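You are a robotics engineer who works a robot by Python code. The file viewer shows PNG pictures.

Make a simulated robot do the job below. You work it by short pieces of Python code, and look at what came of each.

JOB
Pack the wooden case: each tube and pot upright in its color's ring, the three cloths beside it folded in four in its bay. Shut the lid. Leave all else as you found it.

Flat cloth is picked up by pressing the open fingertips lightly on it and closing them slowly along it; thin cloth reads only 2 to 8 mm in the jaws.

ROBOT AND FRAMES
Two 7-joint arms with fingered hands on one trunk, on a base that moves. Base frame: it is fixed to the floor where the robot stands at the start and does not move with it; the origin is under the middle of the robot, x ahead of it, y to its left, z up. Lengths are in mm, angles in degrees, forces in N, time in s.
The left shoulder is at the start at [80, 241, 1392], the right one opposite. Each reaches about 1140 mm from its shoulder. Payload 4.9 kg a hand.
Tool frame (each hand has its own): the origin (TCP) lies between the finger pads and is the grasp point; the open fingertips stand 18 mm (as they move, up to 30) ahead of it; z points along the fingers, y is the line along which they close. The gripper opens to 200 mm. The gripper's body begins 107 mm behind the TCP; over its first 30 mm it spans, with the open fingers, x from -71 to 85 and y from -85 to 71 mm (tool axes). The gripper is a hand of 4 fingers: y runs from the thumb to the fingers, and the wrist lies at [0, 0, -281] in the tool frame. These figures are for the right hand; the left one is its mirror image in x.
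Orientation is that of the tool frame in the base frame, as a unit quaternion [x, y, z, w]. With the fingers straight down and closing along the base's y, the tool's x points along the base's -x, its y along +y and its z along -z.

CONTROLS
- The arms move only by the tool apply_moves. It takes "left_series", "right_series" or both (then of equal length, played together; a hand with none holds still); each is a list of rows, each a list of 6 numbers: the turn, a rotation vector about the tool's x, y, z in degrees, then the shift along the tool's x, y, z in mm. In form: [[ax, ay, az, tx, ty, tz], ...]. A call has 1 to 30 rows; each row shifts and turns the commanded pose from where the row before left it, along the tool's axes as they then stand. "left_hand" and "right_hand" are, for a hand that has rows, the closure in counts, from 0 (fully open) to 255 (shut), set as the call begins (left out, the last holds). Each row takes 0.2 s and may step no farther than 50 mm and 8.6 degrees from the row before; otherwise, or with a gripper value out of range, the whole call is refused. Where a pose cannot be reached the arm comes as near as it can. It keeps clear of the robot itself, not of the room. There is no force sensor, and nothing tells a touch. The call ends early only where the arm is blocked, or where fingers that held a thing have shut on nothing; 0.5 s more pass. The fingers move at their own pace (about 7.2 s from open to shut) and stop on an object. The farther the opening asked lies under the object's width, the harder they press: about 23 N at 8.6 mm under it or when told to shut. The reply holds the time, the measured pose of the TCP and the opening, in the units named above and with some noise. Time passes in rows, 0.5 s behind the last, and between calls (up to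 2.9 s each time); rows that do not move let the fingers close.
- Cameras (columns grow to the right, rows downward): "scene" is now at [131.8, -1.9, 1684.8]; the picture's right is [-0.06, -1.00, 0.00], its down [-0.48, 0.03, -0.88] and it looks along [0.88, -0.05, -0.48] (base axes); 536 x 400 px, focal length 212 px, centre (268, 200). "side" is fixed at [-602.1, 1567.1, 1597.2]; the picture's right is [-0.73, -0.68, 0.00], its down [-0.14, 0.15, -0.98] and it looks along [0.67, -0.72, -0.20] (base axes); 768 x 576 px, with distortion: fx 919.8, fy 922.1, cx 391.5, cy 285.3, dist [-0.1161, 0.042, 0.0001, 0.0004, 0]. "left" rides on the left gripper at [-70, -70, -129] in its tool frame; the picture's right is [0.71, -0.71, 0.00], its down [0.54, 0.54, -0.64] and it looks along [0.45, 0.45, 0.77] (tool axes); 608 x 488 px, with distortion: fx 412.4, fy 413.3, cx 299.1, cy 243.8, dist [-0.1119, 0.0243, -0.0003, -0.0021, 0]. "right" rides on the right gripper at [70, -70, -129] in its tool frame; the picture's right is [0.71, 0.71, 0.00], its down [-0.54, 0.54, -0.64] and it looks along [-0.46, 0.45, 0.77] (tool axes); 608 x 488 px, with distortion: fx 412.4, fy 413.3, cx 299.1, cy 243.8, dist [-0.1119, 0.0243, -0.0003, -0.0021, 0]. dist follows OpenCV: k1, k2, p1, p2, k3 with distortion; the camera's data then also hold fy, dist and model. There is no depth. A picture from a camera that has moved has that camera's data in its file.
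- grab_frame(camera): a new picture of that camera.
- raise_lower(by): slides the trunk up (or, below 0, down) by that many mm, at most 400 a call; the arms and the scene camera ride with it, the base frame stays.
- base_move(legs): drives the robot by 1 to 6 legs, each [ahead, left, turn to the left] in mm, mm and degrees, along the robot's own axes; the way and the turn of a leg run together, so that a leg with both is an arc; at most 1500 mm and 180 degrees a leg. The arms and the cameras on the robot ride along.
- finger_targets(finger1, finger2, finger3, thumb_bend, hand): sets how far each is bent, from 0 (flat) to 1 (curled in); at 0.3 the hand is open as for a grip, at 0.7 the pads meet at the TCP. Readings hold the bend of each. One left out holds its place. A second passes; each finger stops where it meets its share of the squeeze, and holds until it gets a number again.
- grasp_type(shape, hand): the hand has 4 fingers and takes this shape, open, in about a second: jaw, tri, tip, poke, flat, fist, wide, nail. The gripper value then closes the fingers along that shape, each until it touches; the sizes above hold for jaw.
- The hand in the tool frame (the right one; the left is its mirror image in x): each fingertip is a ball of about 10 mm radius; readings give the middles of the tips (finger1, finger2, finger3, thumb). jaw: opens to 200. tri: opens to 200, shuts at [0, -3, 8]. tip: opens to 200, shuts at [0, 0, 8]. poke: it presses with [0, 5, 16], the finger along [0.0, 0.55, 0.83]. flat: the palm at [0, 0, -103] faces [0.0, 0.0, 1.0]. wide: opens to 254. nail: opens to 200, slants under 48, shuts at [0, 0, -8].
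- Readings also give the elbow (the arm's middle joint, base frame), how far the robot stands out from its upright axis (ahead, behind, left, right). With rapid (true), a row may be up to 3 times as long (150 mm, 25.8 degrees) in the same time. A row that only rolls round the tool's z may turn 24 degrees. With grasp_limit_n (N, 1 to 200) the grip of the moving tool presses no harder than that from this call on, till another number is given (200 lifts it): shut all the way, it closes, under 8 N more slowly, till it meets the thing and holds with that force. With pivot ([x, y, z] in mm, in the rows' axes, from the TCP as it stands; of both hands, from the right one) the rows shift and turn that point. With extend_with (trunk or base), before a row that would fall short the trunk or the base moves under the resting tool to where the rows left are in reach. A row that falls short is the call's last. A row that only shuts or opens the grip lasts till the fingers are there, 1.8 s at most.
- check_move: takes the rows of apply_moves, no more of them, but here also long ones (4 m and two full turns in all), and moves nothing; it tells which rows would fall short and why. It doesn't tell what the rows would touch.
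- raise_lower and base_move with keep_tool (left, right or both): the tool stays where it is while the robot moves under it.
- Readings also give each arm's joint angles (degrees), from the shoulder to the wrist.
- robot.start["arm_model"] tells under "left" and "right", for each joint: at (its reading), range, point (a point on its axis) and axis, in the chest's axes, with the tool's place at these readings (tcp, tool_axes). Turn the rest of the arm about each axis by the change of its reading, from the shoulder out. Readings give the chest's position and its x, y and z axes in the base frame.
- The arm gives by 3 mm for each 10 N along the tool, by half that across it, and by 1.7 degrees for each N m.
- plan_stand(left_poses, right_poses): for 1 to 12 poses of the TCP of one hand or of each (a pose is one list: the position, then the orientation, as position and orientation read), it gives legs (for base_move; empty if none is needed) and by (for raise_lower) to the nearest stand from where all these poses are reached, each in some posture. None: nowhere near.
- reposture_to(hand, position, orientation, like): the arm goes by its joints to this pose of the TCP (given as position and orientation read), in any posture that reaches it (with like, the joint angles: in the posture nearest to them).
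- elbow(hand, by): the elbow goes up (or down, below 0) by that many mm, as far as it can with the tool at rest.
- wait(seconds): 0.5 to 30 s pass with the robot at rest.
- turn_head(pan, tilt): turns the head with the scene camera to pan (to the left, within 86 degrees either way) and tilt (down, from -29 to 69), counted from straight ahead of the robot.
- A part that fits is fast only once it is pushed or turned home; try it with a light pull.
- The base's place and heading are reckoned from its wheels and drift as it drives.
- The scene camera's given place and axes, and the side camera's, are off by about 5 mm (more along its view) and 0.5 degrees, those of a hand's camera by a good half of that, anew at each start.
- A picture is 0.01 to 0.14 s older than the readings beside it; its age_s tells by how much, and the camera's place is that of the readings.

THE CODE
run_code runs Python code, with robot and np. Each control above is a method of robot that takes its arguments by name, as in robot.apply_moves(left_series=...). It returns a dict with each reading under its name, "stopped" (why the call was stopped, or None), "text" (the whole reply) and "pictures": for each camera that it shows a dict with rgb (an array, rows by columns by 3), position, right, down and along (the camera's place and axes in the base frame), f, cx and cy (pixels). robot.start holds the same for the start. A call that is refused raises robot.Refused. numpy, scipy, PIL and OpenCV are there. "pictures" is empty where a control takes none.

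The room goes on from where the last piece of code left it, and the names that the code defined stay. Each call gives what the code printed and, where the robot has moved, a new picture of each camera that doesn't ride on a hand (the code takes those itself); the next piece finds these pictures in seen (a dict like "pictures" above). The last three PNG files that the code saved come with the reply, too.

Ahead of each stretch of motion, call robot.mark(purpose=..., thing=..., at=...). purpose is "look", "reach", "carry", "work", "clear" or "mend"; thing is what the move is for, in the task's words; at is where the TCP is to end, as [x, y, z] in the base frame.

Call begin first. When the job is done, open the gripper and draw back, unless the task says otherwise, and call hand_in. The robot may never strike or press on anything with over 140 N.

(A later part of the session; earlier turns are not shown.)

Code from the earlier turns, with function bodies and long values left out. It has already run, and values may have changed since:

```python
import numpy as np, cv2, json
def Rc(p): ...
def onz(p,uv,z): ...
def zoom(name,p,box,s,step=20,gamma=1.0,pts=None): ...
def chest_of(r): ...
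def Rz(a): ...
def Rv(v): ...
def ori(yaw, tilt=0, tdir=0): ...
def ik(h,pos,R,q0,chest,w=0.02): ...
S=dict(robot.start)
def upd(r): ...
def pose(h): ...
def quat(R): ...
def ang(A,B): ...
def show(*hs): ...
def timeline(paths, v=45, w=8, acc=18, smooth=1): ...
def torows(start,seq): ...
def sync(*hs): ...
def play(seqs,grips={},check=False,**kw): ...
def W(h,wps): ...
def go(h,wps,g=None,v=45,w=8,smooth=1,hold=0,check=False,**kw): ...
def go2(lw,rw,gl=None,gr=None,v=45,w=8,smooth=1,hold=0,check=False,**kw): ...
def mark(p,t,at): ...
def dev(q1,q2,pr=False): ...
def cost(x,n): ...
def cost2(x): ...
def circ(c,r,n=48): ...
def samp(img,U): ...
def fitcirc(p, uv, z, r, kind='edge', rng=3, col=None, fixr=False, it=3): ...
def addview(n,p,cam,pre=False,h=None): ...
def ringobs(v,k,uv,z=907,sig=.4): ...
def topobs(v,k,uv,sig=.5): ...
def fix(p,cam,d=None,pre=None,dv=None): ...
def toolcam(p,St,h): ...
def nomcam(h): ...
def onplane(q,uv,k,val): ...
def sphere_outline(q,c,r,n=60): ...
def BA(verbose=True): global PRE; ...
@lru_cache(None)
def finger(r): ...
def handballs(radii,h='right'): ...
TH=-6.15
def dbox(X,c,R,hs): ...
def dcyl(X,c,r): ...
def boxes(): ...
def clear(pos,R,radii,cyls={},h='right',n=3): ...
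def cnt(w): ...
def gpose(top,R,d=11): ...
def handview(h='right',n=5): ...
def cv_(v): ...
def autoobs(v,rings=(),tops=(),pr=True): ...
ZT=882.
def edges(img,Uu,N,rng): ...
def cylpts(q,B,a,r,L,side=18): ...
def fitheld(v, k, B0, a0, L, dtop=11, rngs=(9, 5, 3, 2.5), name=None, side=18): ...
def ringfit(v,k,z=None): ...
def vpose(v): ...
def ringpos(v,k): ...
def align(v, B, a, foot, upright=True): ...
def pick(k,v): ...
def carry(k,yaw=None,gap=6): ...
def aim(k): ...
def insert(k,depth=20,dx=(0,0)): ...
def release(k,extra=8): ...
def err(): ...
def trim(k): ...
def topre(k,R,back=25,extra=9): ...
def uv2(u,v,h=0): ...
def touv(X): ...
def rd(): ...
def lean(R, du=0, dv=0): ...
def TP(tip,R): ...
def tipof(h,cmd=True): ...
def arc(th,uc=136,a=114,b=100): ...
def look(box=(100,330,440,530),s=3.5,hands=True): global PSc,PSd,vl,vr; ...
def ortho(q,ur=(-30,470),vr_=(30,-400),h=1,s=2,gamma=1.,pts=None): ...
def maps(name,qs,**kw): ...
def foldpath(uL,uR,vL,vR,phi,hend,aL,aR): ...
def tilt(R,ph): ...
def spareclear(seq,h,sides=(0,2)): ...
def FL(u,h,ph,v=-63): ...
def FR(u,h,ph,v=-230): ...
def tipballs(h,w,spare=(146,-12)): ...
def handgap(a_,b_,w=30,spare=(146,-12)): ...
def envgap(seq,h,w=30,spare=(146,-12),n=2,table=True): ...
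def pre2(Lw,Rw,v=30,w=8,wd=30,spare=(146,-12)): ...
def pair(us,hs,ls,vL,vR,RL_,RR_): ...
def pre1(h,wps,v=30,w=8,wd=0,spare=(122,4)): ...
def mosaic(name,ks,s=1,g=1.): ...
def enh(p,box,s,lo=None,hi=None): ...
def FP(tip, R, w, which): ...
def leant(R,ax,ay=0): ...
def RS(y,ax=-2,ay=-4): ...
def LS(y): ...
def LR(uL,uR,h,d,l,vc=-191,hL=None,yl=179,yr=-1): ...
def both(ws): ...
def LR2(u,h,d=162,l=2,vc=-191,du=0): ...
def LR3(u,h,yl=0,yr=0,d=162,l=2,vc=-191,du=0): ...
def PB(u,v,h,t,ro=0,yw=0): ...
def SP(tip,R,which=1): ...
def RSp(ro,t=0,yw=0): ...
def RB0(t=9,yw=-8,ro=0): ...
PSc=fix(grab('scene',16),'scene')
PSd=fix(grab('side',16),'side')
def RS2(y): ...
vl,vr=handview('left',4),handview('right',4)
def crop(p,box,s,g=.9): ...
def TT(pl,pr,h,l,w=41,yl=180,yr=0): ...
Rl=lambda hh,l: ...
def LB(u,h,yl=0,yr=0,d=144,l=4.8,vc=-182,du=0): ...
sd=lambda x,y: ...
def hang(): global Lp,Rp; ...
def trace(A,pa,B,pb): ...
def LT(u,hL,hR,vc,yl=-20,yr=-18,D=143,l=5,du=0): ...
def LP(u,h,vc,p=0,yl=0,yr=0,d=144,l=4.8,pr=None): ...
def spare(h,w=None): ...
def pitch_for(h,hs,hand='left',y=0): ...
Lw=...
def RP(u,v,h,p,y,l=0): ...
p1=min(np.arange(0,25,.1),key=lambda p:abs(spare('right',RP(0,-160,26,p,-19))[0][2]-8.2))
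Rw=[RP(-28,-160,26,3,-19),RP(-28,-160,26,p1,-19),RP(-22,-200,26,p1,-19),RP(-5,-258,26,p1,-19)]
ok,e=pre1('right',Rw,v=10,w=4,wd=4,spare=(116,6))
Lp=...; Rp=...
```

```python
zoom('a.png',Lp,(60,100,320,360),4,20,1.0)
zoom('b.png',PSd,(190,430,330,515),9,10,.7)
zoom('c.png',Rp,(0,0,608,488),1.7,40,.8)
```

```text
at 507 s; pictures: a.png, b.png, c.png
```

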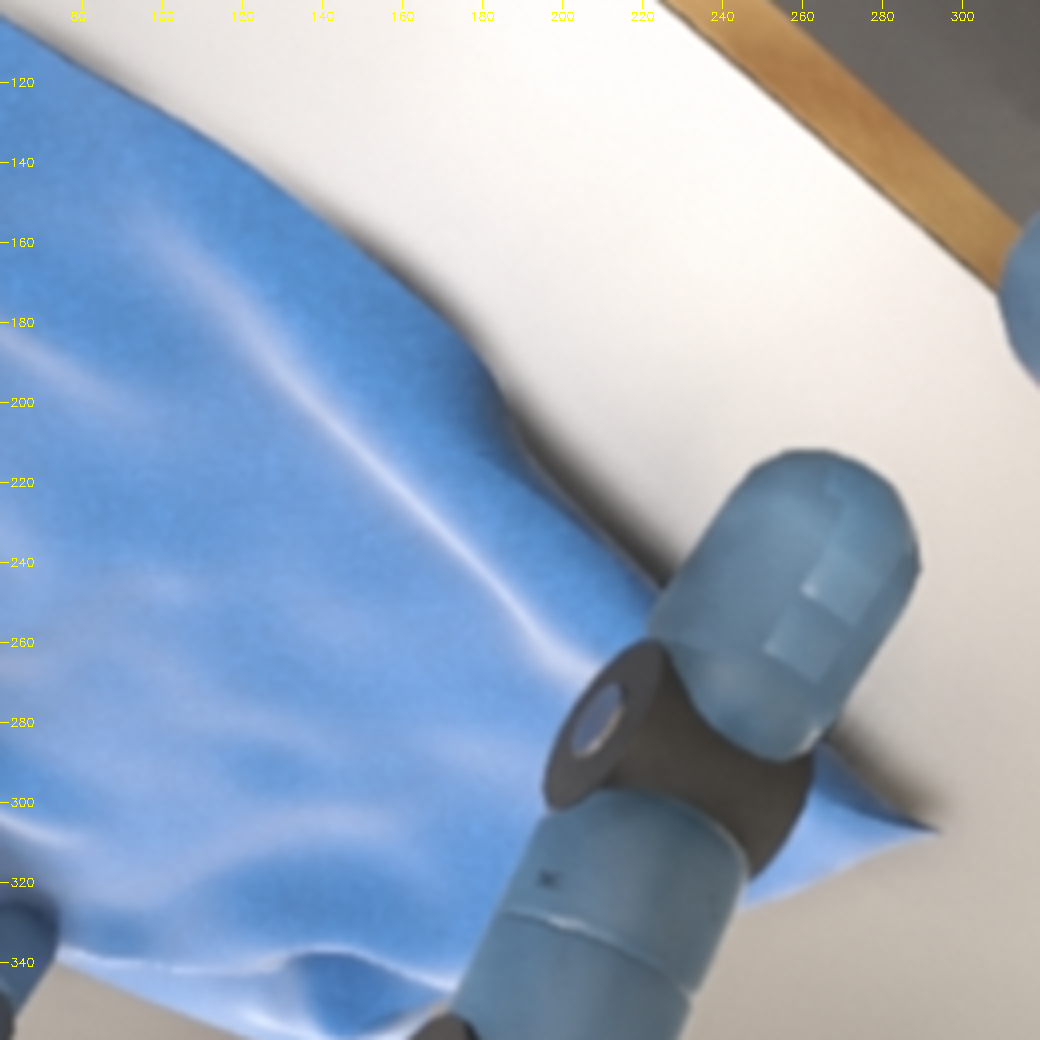

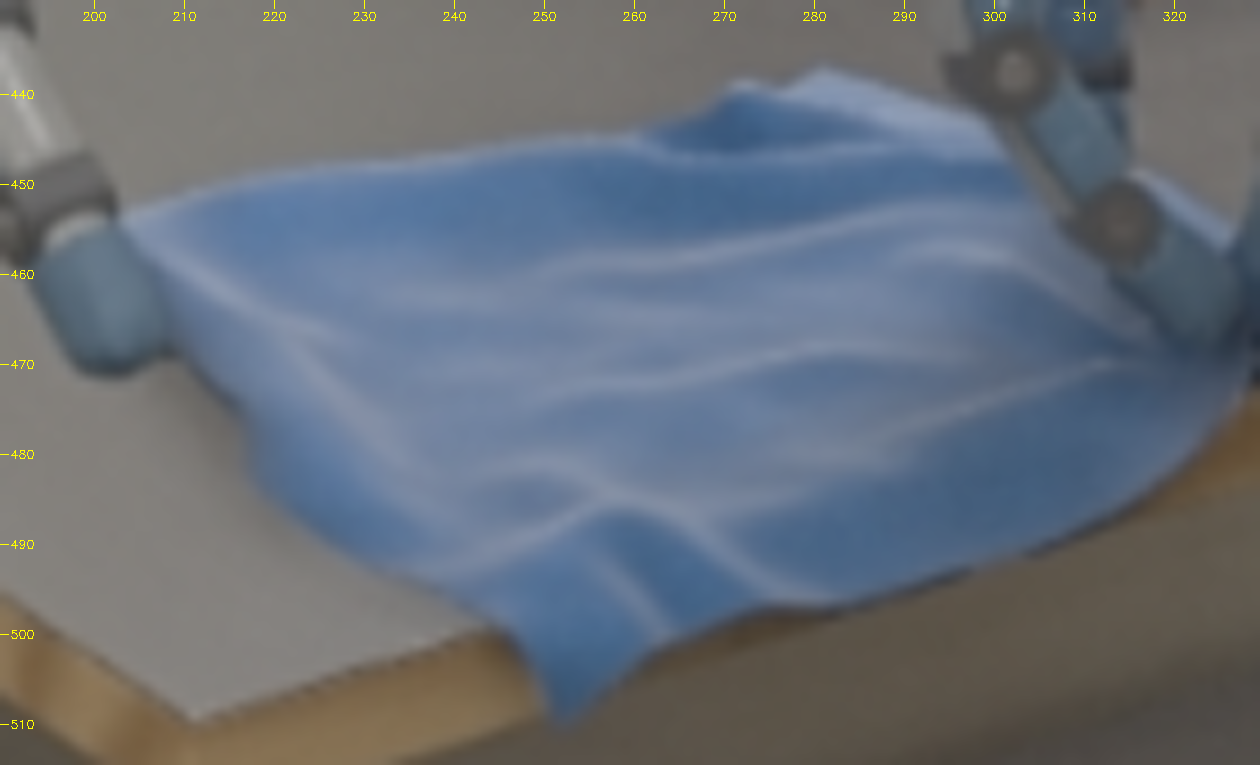

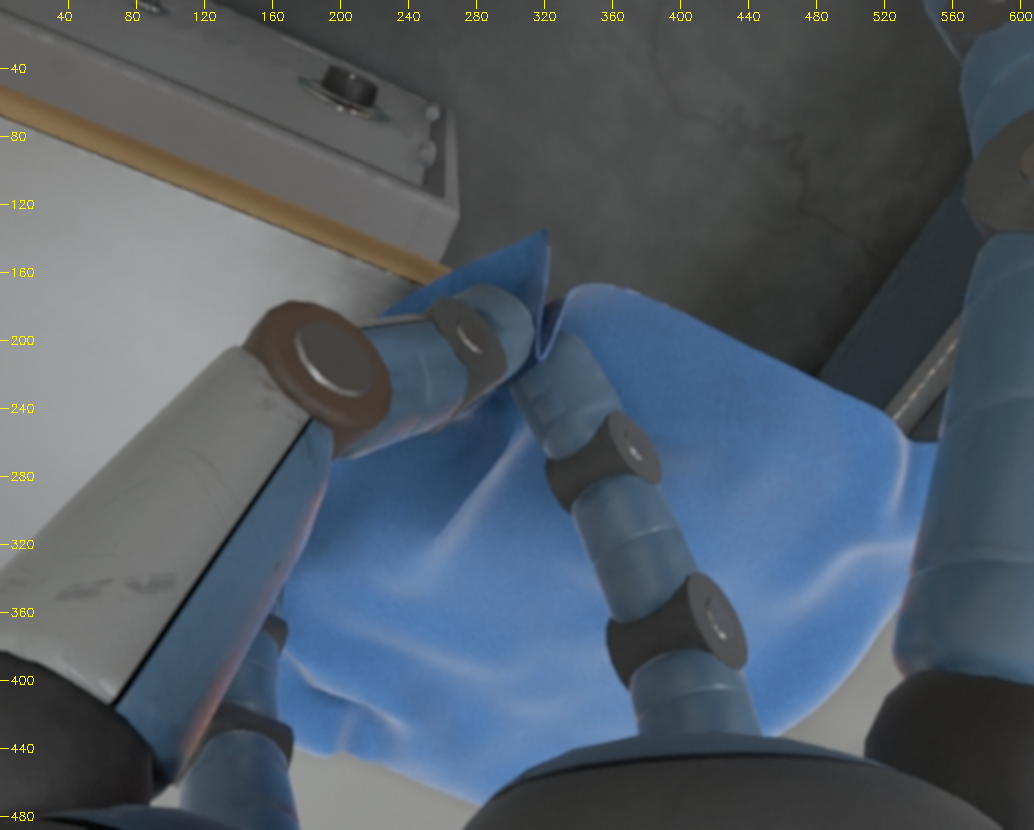

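```python
Rw=[RP(-30,-290,26,p1,-19),RP(-38,-360,26,p1,-19)]
ok,e=pre1('right',Rw,v=10,w=4,wd=4,spare=(116,6))
if ok:
    mark('mend','blue cloth',Rw[-1][0])
    go('right',Rw,v=11,w=3.5); rd(); print(spare('right'))
    look((130,350,470,550),3.5); Lp=cv_(vl); Rp=cv_(vr)
    maps('c.png',[Lp,Rp,PSc],ur=(-80,260),vr_=(-80,-430),h=1.5,s=1.6,gamma=.9,pts=[spare('right')[0]])
```

```text
13 hands 178.3 [('shelf', -2.1), ('front', 104.5), ('left', 104.5)] ['every row is in reach']
left uv [110.1  30.3  88.4] dz 0.4 w 20.0 tips [ 0.  20.5  8. ] [  0.3 -20.1   7.9] low [72.5 68.5] t 509.6
right uv [ -36.  -361.2   34.1] dz 0.2 w 0.0 tips [ 1.7 10.8 10.3] [-0.5 -7.5  8.3] low [13.7 16.3] t 509.6
[[  71.2 -399.6    8.2]
 [-144.5 -323.5   48.4]]
at 510 s; pictures: scene, side, b.png, a.png, c.png
```

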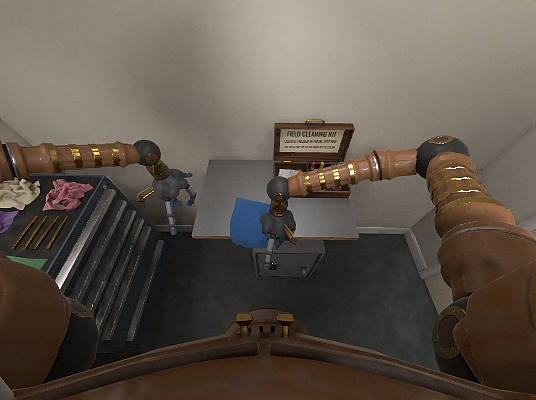

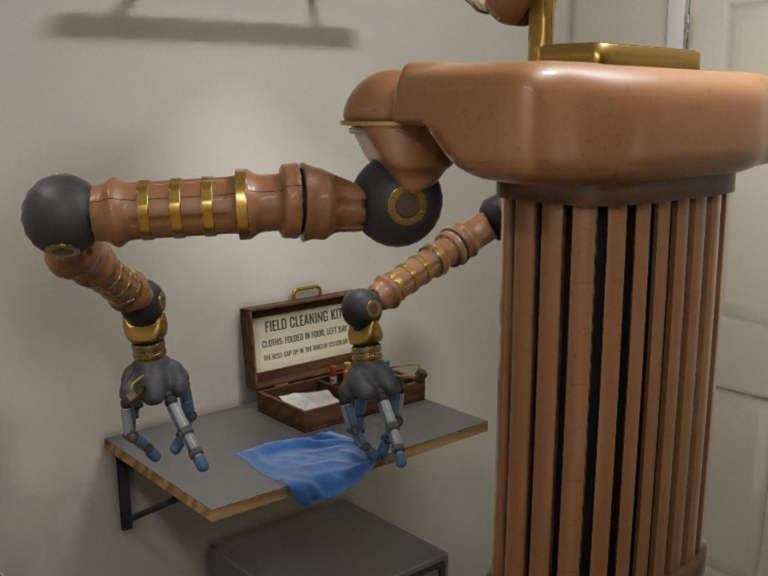

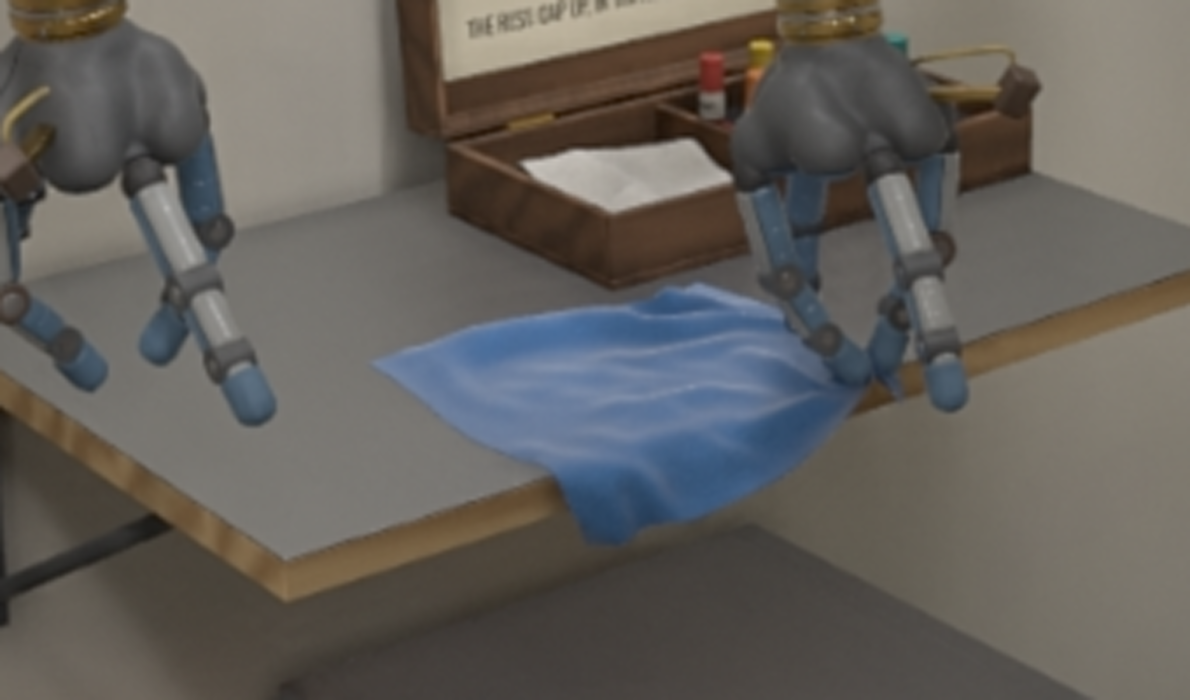

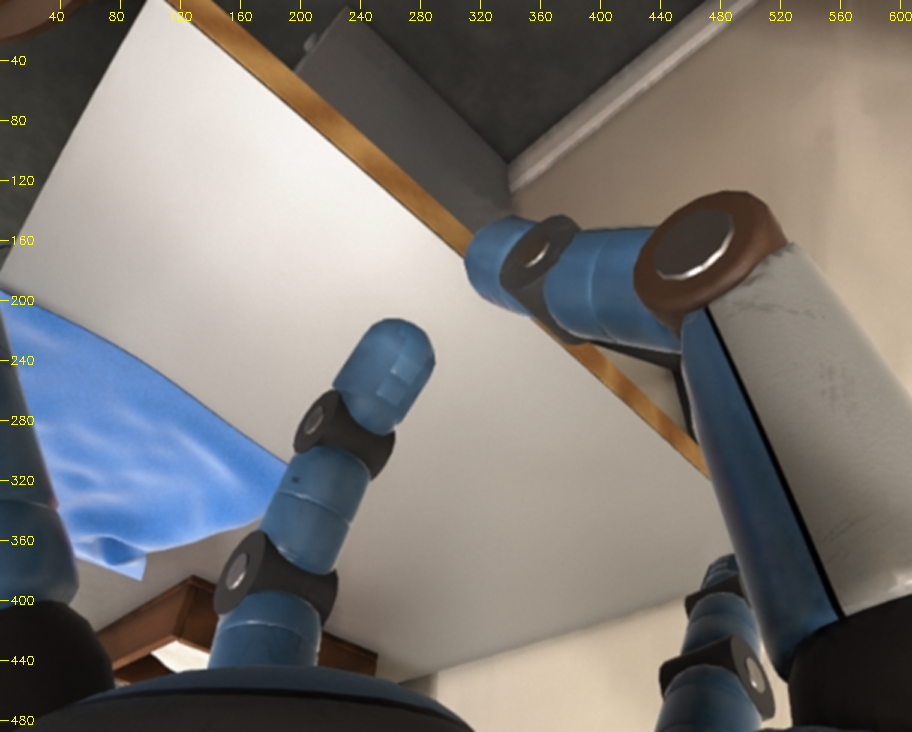

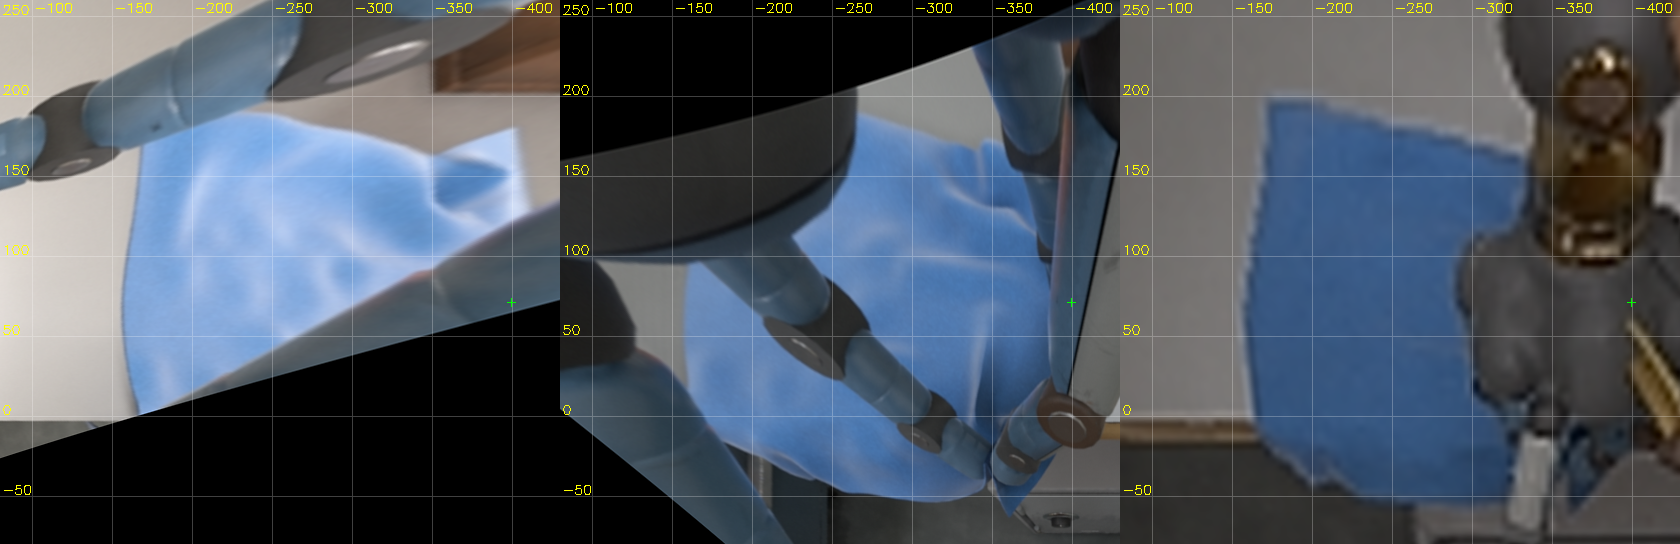

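```python
print('BL',touv(onz(PSd,(237,454),ZT+1.5)),'BR',touv(onz(Lp,(95,386),ZT+1.5)))
print('FL?',touv(onz(PSd,(130+560/3.5,350+478/3.5),ZT+1.5)))
sync('left')
Lw=[TP(uv2(110,-20,80),ori(TH+150)),TP(uv2(90,-120,65),ori(TH+98)),TP(uv2(71,-176,36),ori(TH+76)),TP(uv2(71,-177,20),ori(TH+75))]
ok,e=pre1('left',Lw,v=24,w=8.4,wd=50,spare=(146,-12))
if ok:
    mark('reach','blue cloth',Lw[-1][0])
    go('left',Lw,g=cnt(50),v=[24,24,20,10],w=8.4); rd()
    look((130,350,470,550),3.5); Lp=cv_(vl); Rp=cv_(vr)
    def tips(h):
        p,R=pose(h); return [touv(p+R@np.array(t)) for t in S[h+'_fingertips']]
    maps('c.png',[Lp,Rp,PSc],ur=(-80,260),vr_=(-100,-450),h=1.5,s=1.6,gamma=.9,pts=tips('left'))
```

```text
BL [ 188.8 -170.     1.5] BR [ 180.8 -397.1    1.5]
FL? [ -15.6 -161.     1.5]
15 hands 21.5 [('shelf', 11.0), ('front', 121.9), ('left', 121.9)] ['every row is in reach']
left uv [  72.2 -177.8   28.4] dz 0.4 w 49.4 tips [-0.4 35.2  8.2] [ -0.1 -34.6   8. ] low [10.2 10.4] t 513.3
right uv [ -35.8 -361.5   34.1] dz 0.2 w 0.0 tips [ 1.7 10.8 10.3] [-0.5 -7.5  8.3] low [13.6 16.3] t 513.3
at 513 s; pictures: scene, side, b.png, a.png, c.png
```

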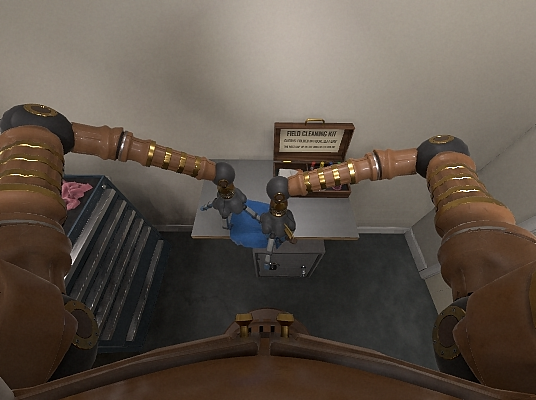

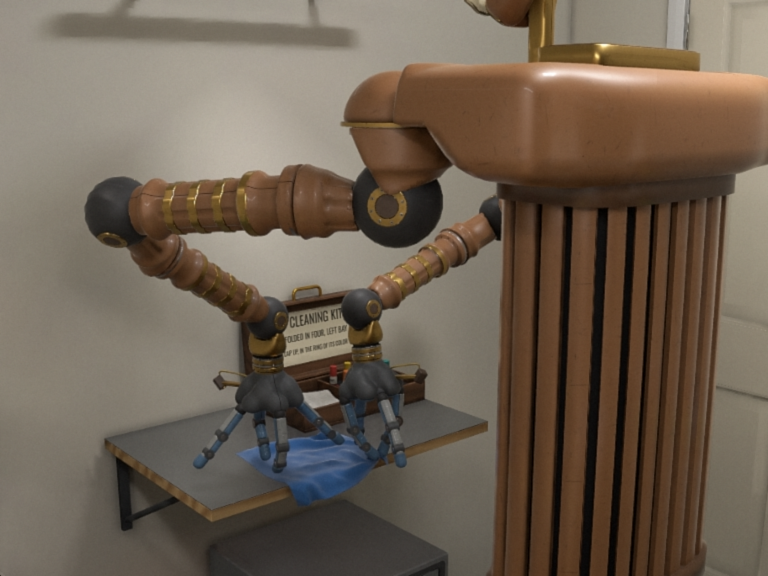

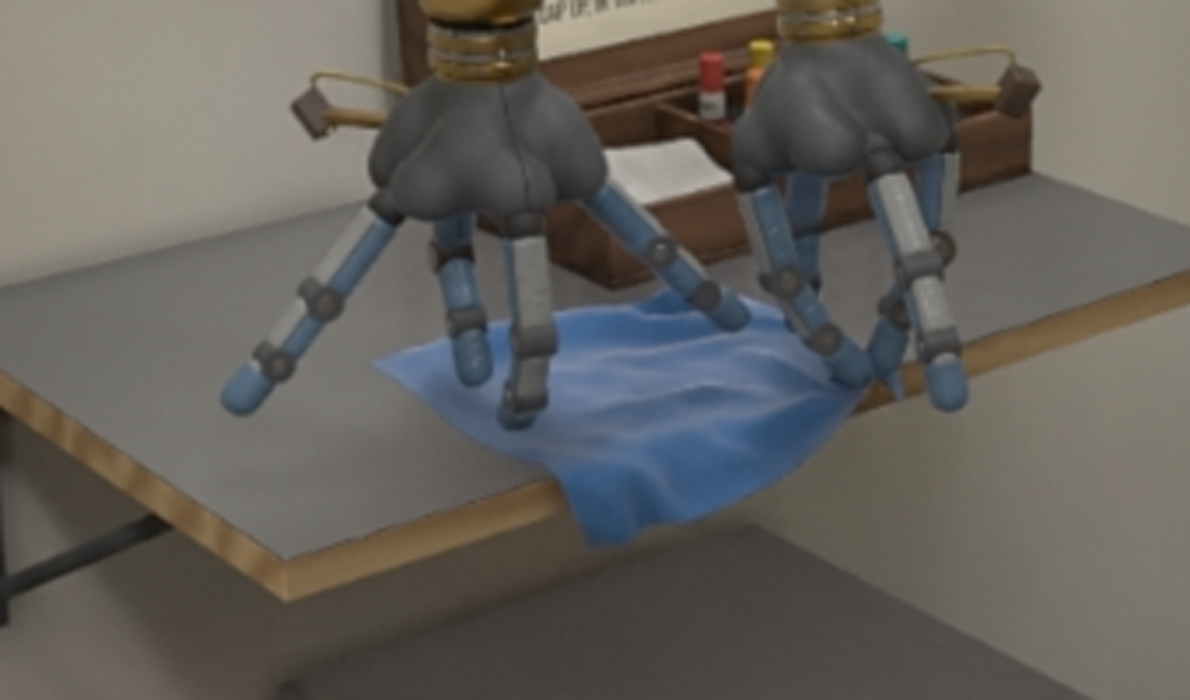

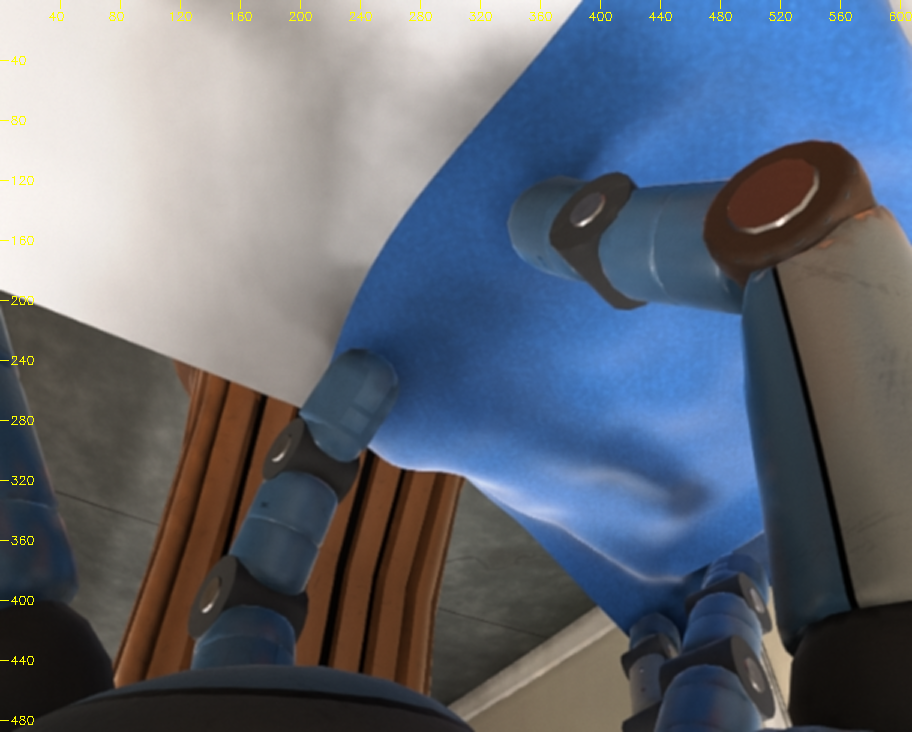

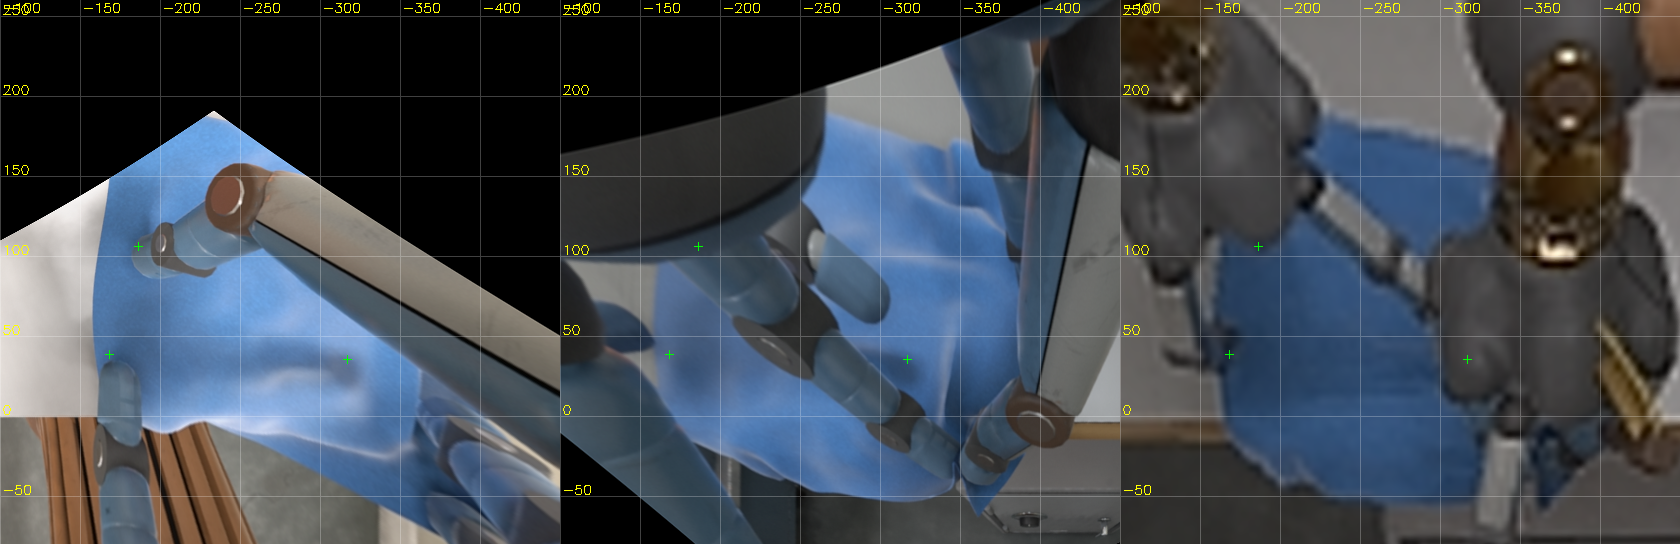

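```python
mark('reach','blue cloth',uv2(67,-178,16))
go('left',[TP(uv2(67,-178,13),ori(TH+75)),TP(uv2(67,-178,8.2),ori(TH+75))],v=6); rd()
Rw=[RP(-40,-366,30,5,-19),RP(-45,-395,55,0,-10),RP(-10,-425,70,0,35),RP(40,-415,55,0,72),RP(52,-394,36,0,75),RP(52,-394,24,0,75)]
vv=[3,14,24,24,16,10]
ok,e=pre1('right',Rw,v=vv,w=8.4,wd=50,spare=(146,-12))
```

```text
left uv [  67.5 -179.1   17.1] dz 0.9 w 50.8 tips [ 0.1 34.5  7.8] [ -0.1 -34.6   8. ] low [-0.7 -0.9] t 515.0
right uv [ -35.9 -361.5   34.1] dz 0.2 w 0.0 tips [ 1.7 10.8 10.3] [-0.5 -7.5  8.3] low [13.6 16.3] t 515.0
20 hands 18.5 [('shelf', 13.6), ('front', 75.2), ('left', 83.7)] ['every row is in reach']
at 515 s; pictures: scene, side
```

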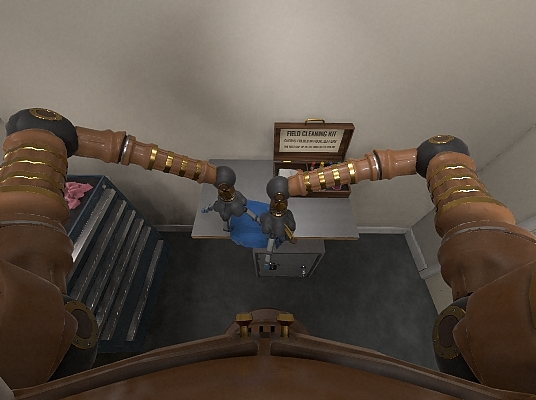

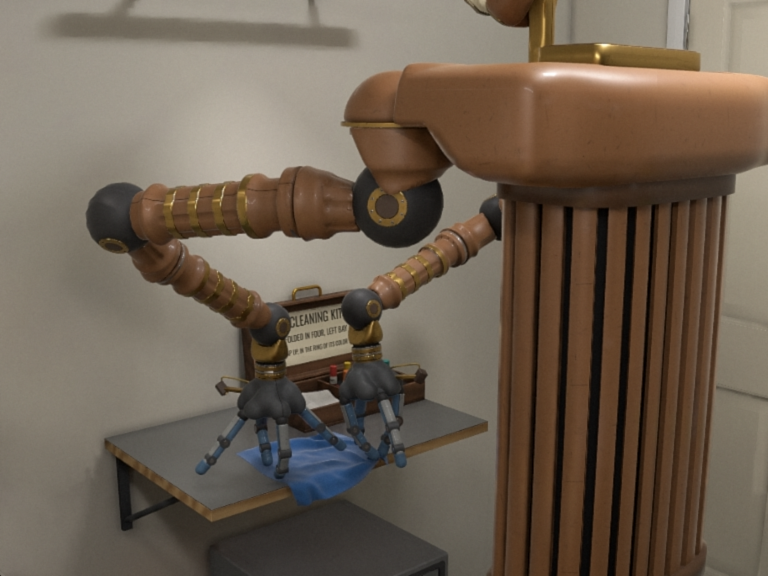

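```python
mark('reach','blue cloth',Rw[-1][0])
go('right',Rw,g=cnt(50),v=[2,14,24,24,16,10],w=8.4); rd()
look((130,350,470,550),3.5); Lp=cv_(vl); Rp=cv_(vr)
maps('c.png',[Lp,Rp,PSc],ur=(-80,260),vr_=(-100,-450),h=1.5,s=1.6,gamma=.9,pts=tips('left')+tips('right'))
zoom('a.png',Rp,(0,0,608,488),1.6,40,.8)
```

```text
left uv [  67.4 -179.1   17.5] dz 1.3 w 48.9 tips [ 0.1 34.5  7.8] [ -0.4 -34.3   7.5] low [-0.2 -0.1] t 519.6
right uv [  52.3 -395.6   32.1] dz 0.1 w 49.4 tips [ 0.1 35.4  7.6] [ -0.2 -34.9   7.9] low [14.6 14.1] t 519.6
at 520 s; pictures: scene, side, b.png, c.png, a.png
```

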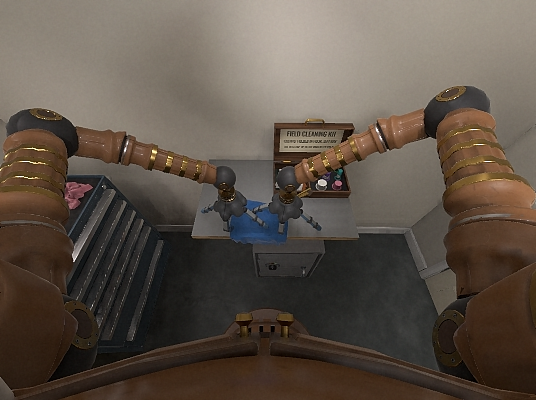

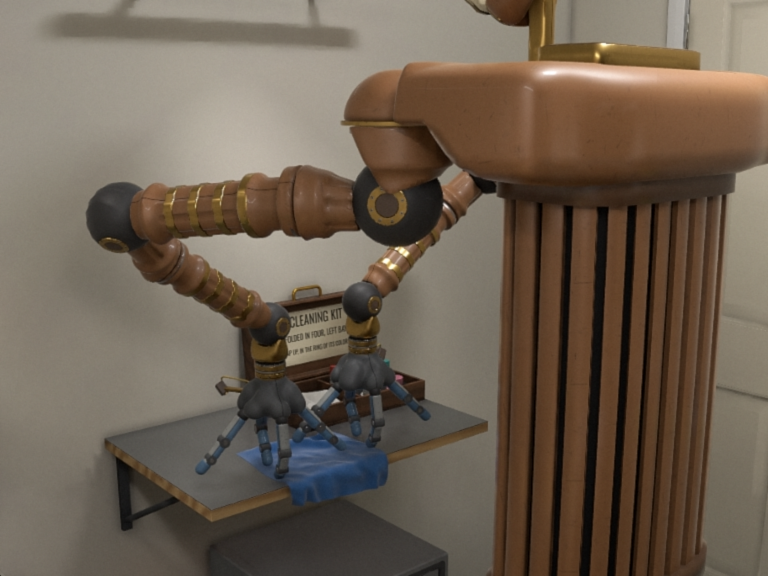

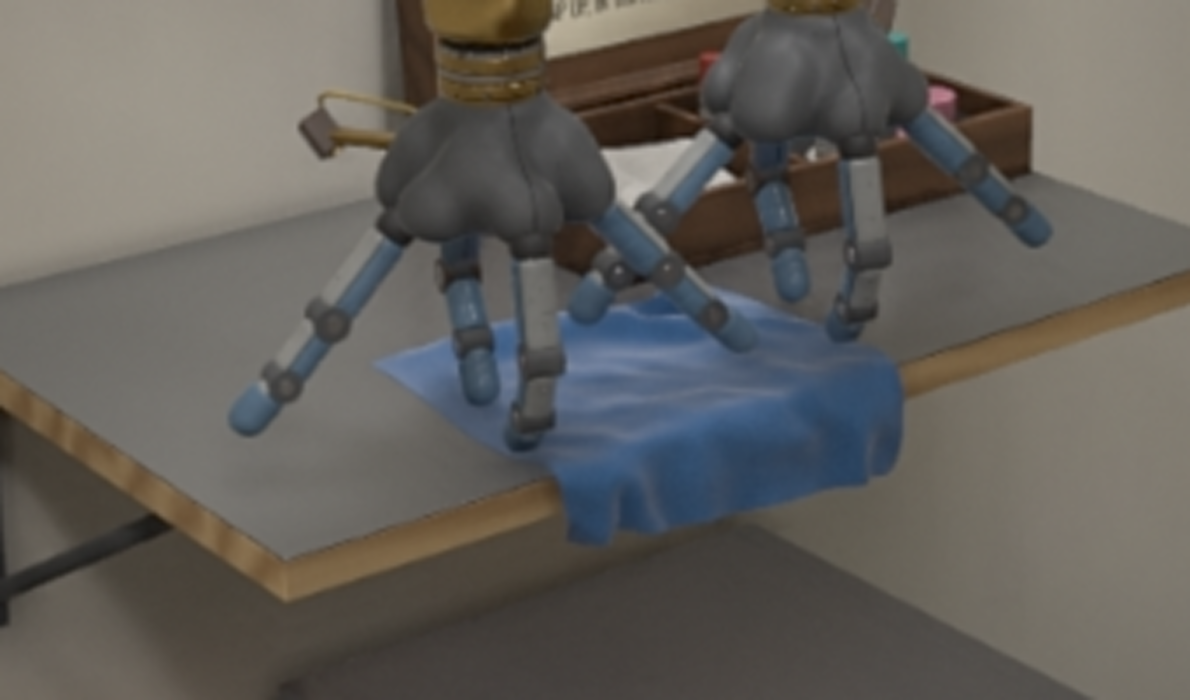

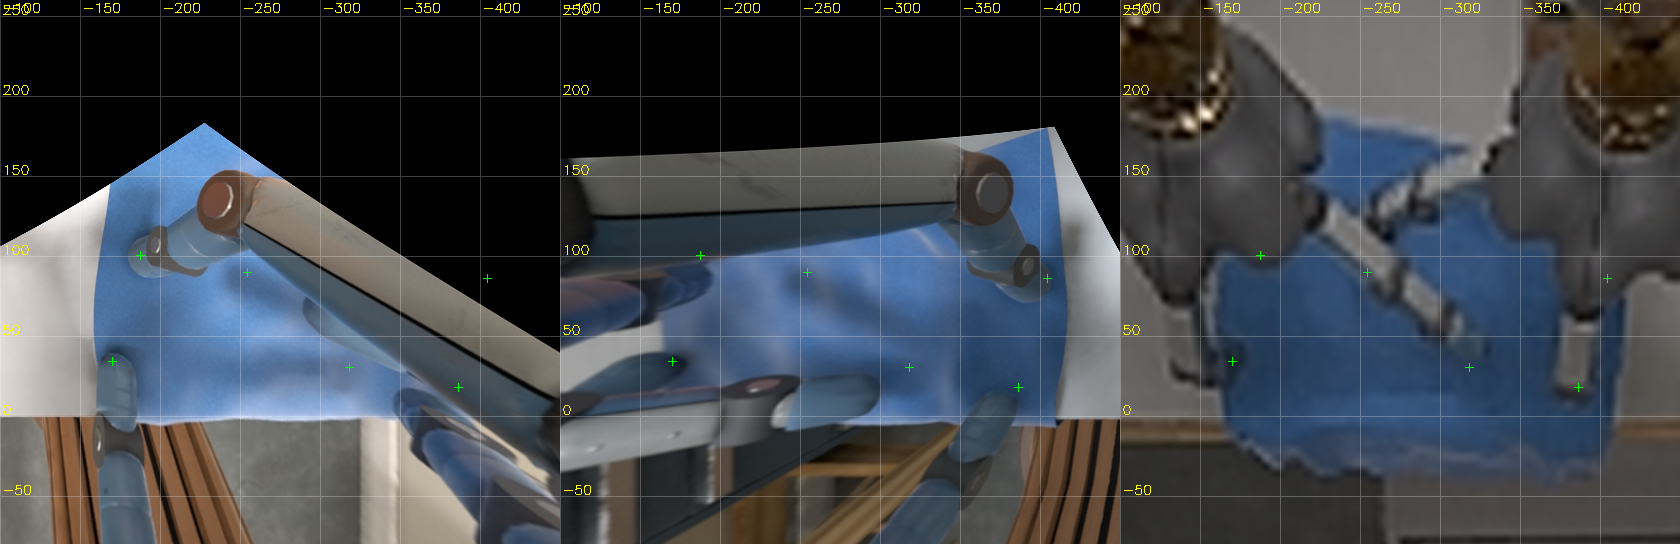

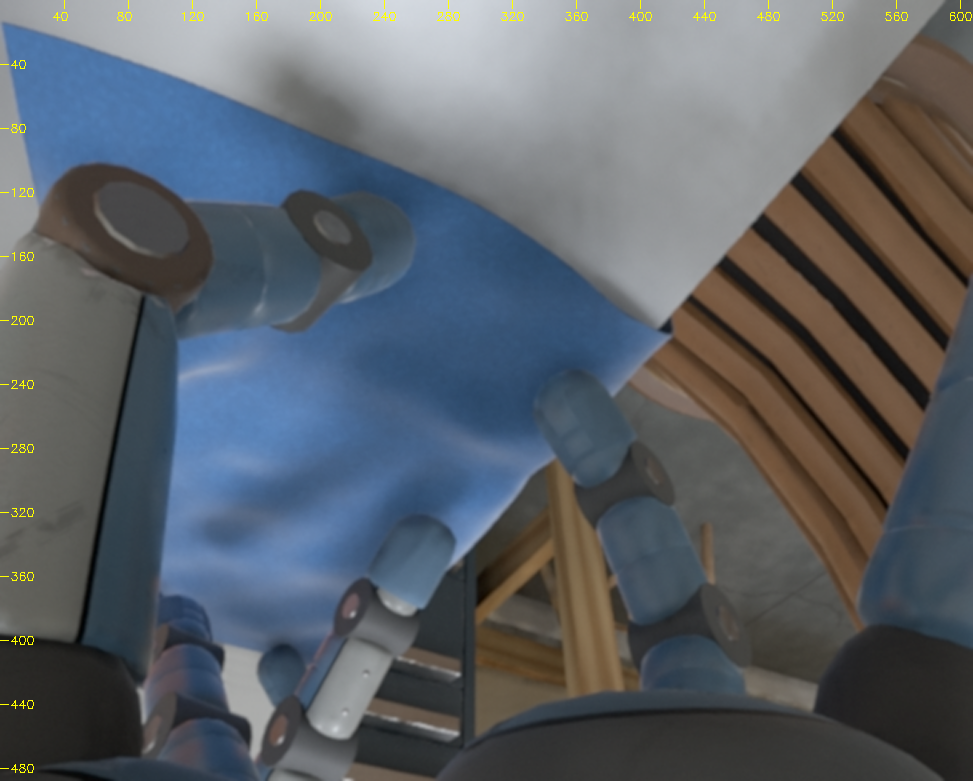

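```python
mark('reach','blue cloth',uv2(52,-395,16))
Lw=[TP(uv2(67,-178,8.1),ori(TH+75)),TP(uv2(67,-178,7.8),ori(TH+75))]
Rw=[TP(uv2(52,-395,13),ori(TH+75)),TP(uv2(52,-395,7.9),ori(TH+75))]
go2(Lw,Rw,v=[8,5]); rd()
go2([Lw[-1]],[Rw[-1]],gl=255,gr=255,hold=12); rd()
look((130,350,470,550),3.5)
```

```text
left uv [  67.6 -179.2   17.4] dz 1.6 w 49.7 tips [ 0.1 34.5  7.8] [ -0.4 -34.3   7.5] low [-0.4 -0.1] t 520.9
right uv [  52.5 -396.5   17.8] dz 1.9 w 49.7 tips [ 0.9 33.2  8.1] [ -0.2 -34.9   7.9] low [-0.2 -0.2] t 520.9
left uv [  66.8 -179.1   18.8] dz 3.0 w 0.0 tips [-0.6 10.7  8.9] [-0.3 -8.3 10.6] low [-0.1 -1.8] t 526.0
right uv [  53.  -396.6   19.2] dz 3.3 w 0.0 tips [-0.6  8.6  9.4] [ 0.2 -9.2  8.8] low [-0.2  0.4] t 526.0
at 528 s; pictures: scene, side, b.png, a.png, c.png
```

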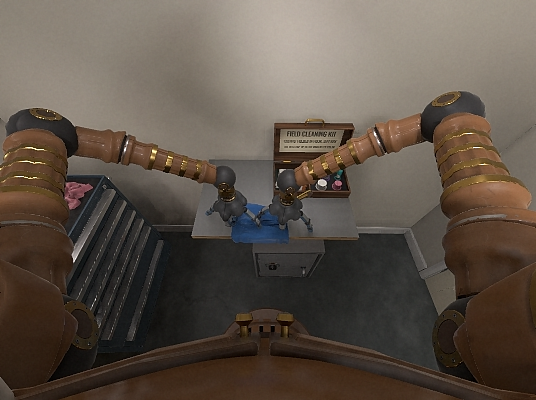

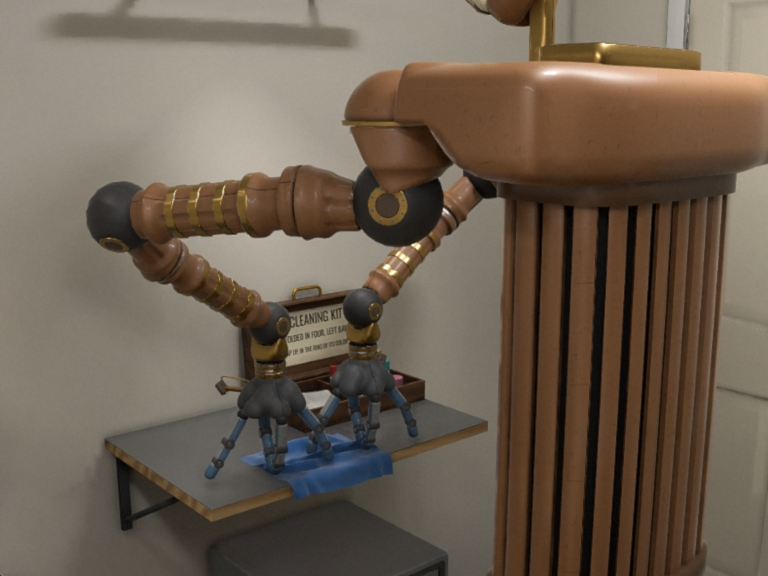

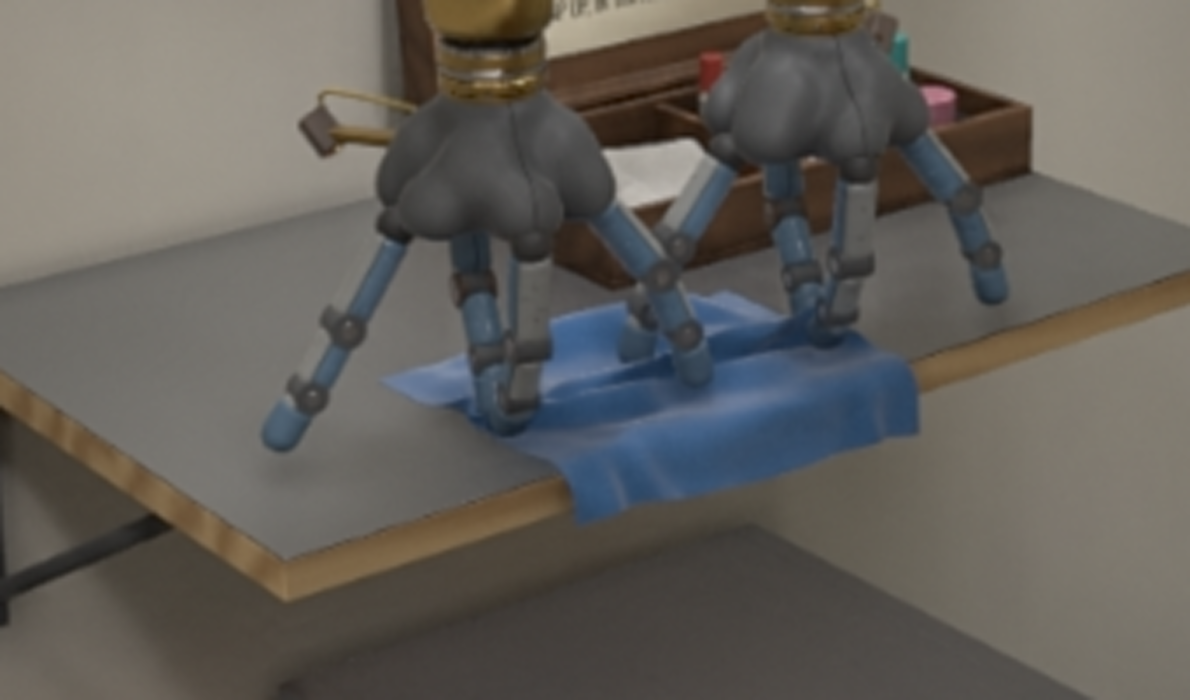

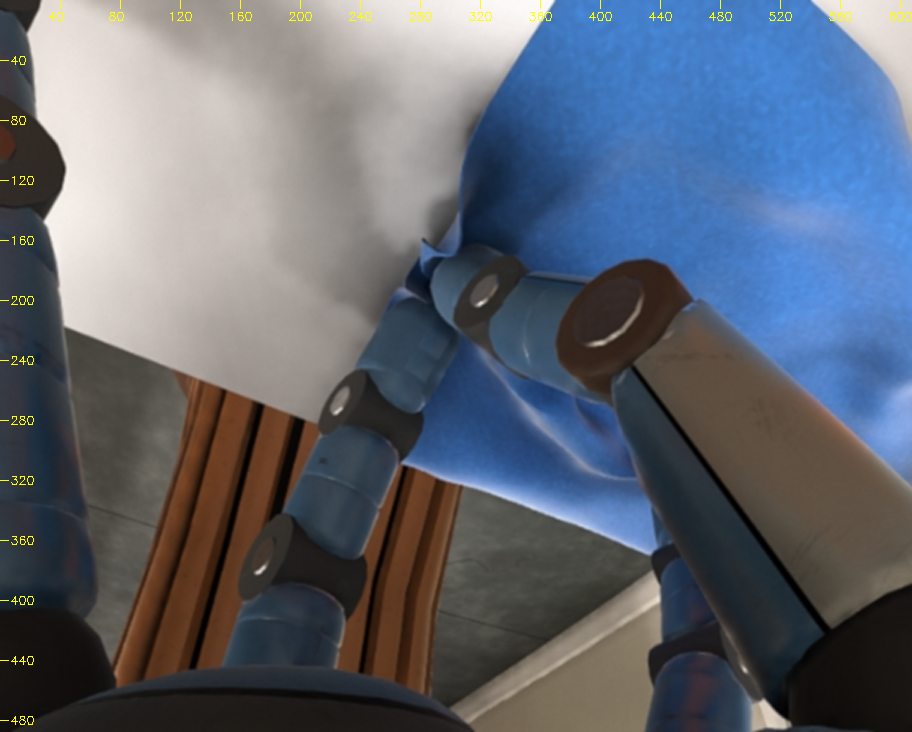

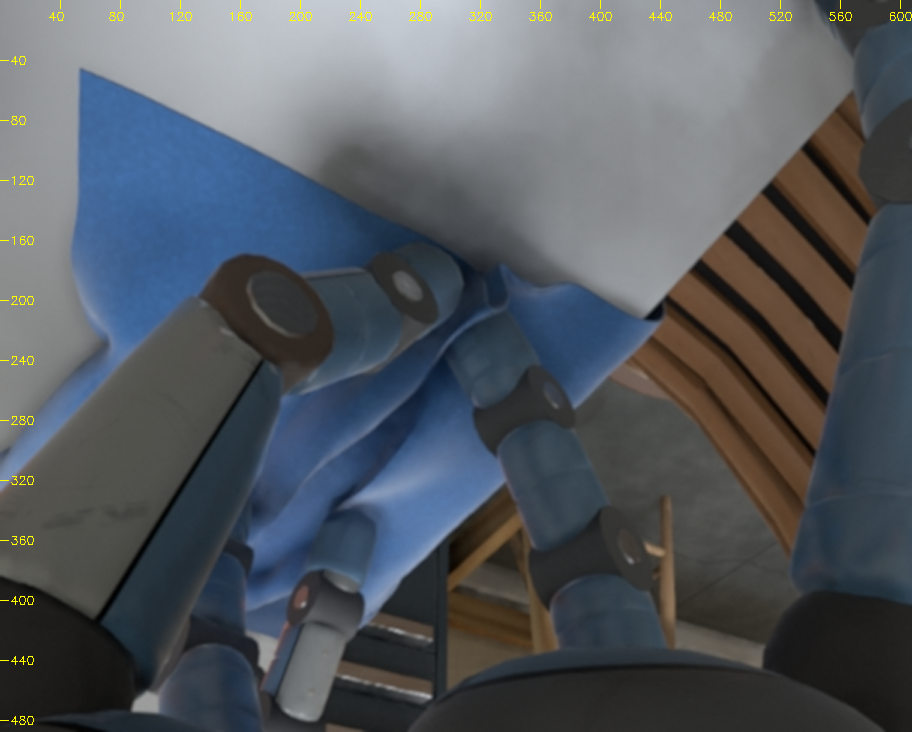

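```python
def LM(u,h,vc,du=0,d=217,y=None,p=0,dh=0):
    a=np.degrees(np.arctan2(du,d)); y=79-a if y is None else y; dv=np.sqrt(d*d-du*du)
    R=lean(ori(TH+y),p,0)
    return TP(uv2(u+du/2,vc+dv/2,h+dh/2),R),TP(uv2(u-du/2,vc-dv/2,h-dh/2),R)
ws=[LM(59.5,30,-286.5,15,217.3,75),LM(60,90,-280,12,217),LM(55,140,-240,4,217),LM(50,148,-195,0,217)]
Lw,Rw=both(ws)
ok=pre2(Lw,Rw,v=[8,16,18,18],w=4,wd=4,spare=(116,6))
if ok:
    mark('work','blue cloth',uv2(50,-195,156))
    go2(Lw,Rw,v=[8,16,18,18],w=4,hold=1); rd()
    look((130,320,470,520),3.5); Lp=cv_(vl); Rp=cv_(vr)
```

```text
hands 18.4 L [('shelf', 2.7), ('front', 166.3)] R [('shelf', 2.8), ('front', 89.3)]
14 ['every row is in reach']
left uv [ 50.1 -86.4 156.8] dz 0.8 w 0.0 tips [-0.3  9.8  9.1] [ 0.  -8.7  9.9] low [137.7 136.9] t 535.1
right uv [  50.7 -304.3  155.9] dz -0.1 w 0.0 tips [-0.6  8.6  9.4] [-0.2 -9.5  9.7] low [136.5 136.2] t 535.1
at 537 s; pictures: scene, side, b.png, a.png, c.png
```

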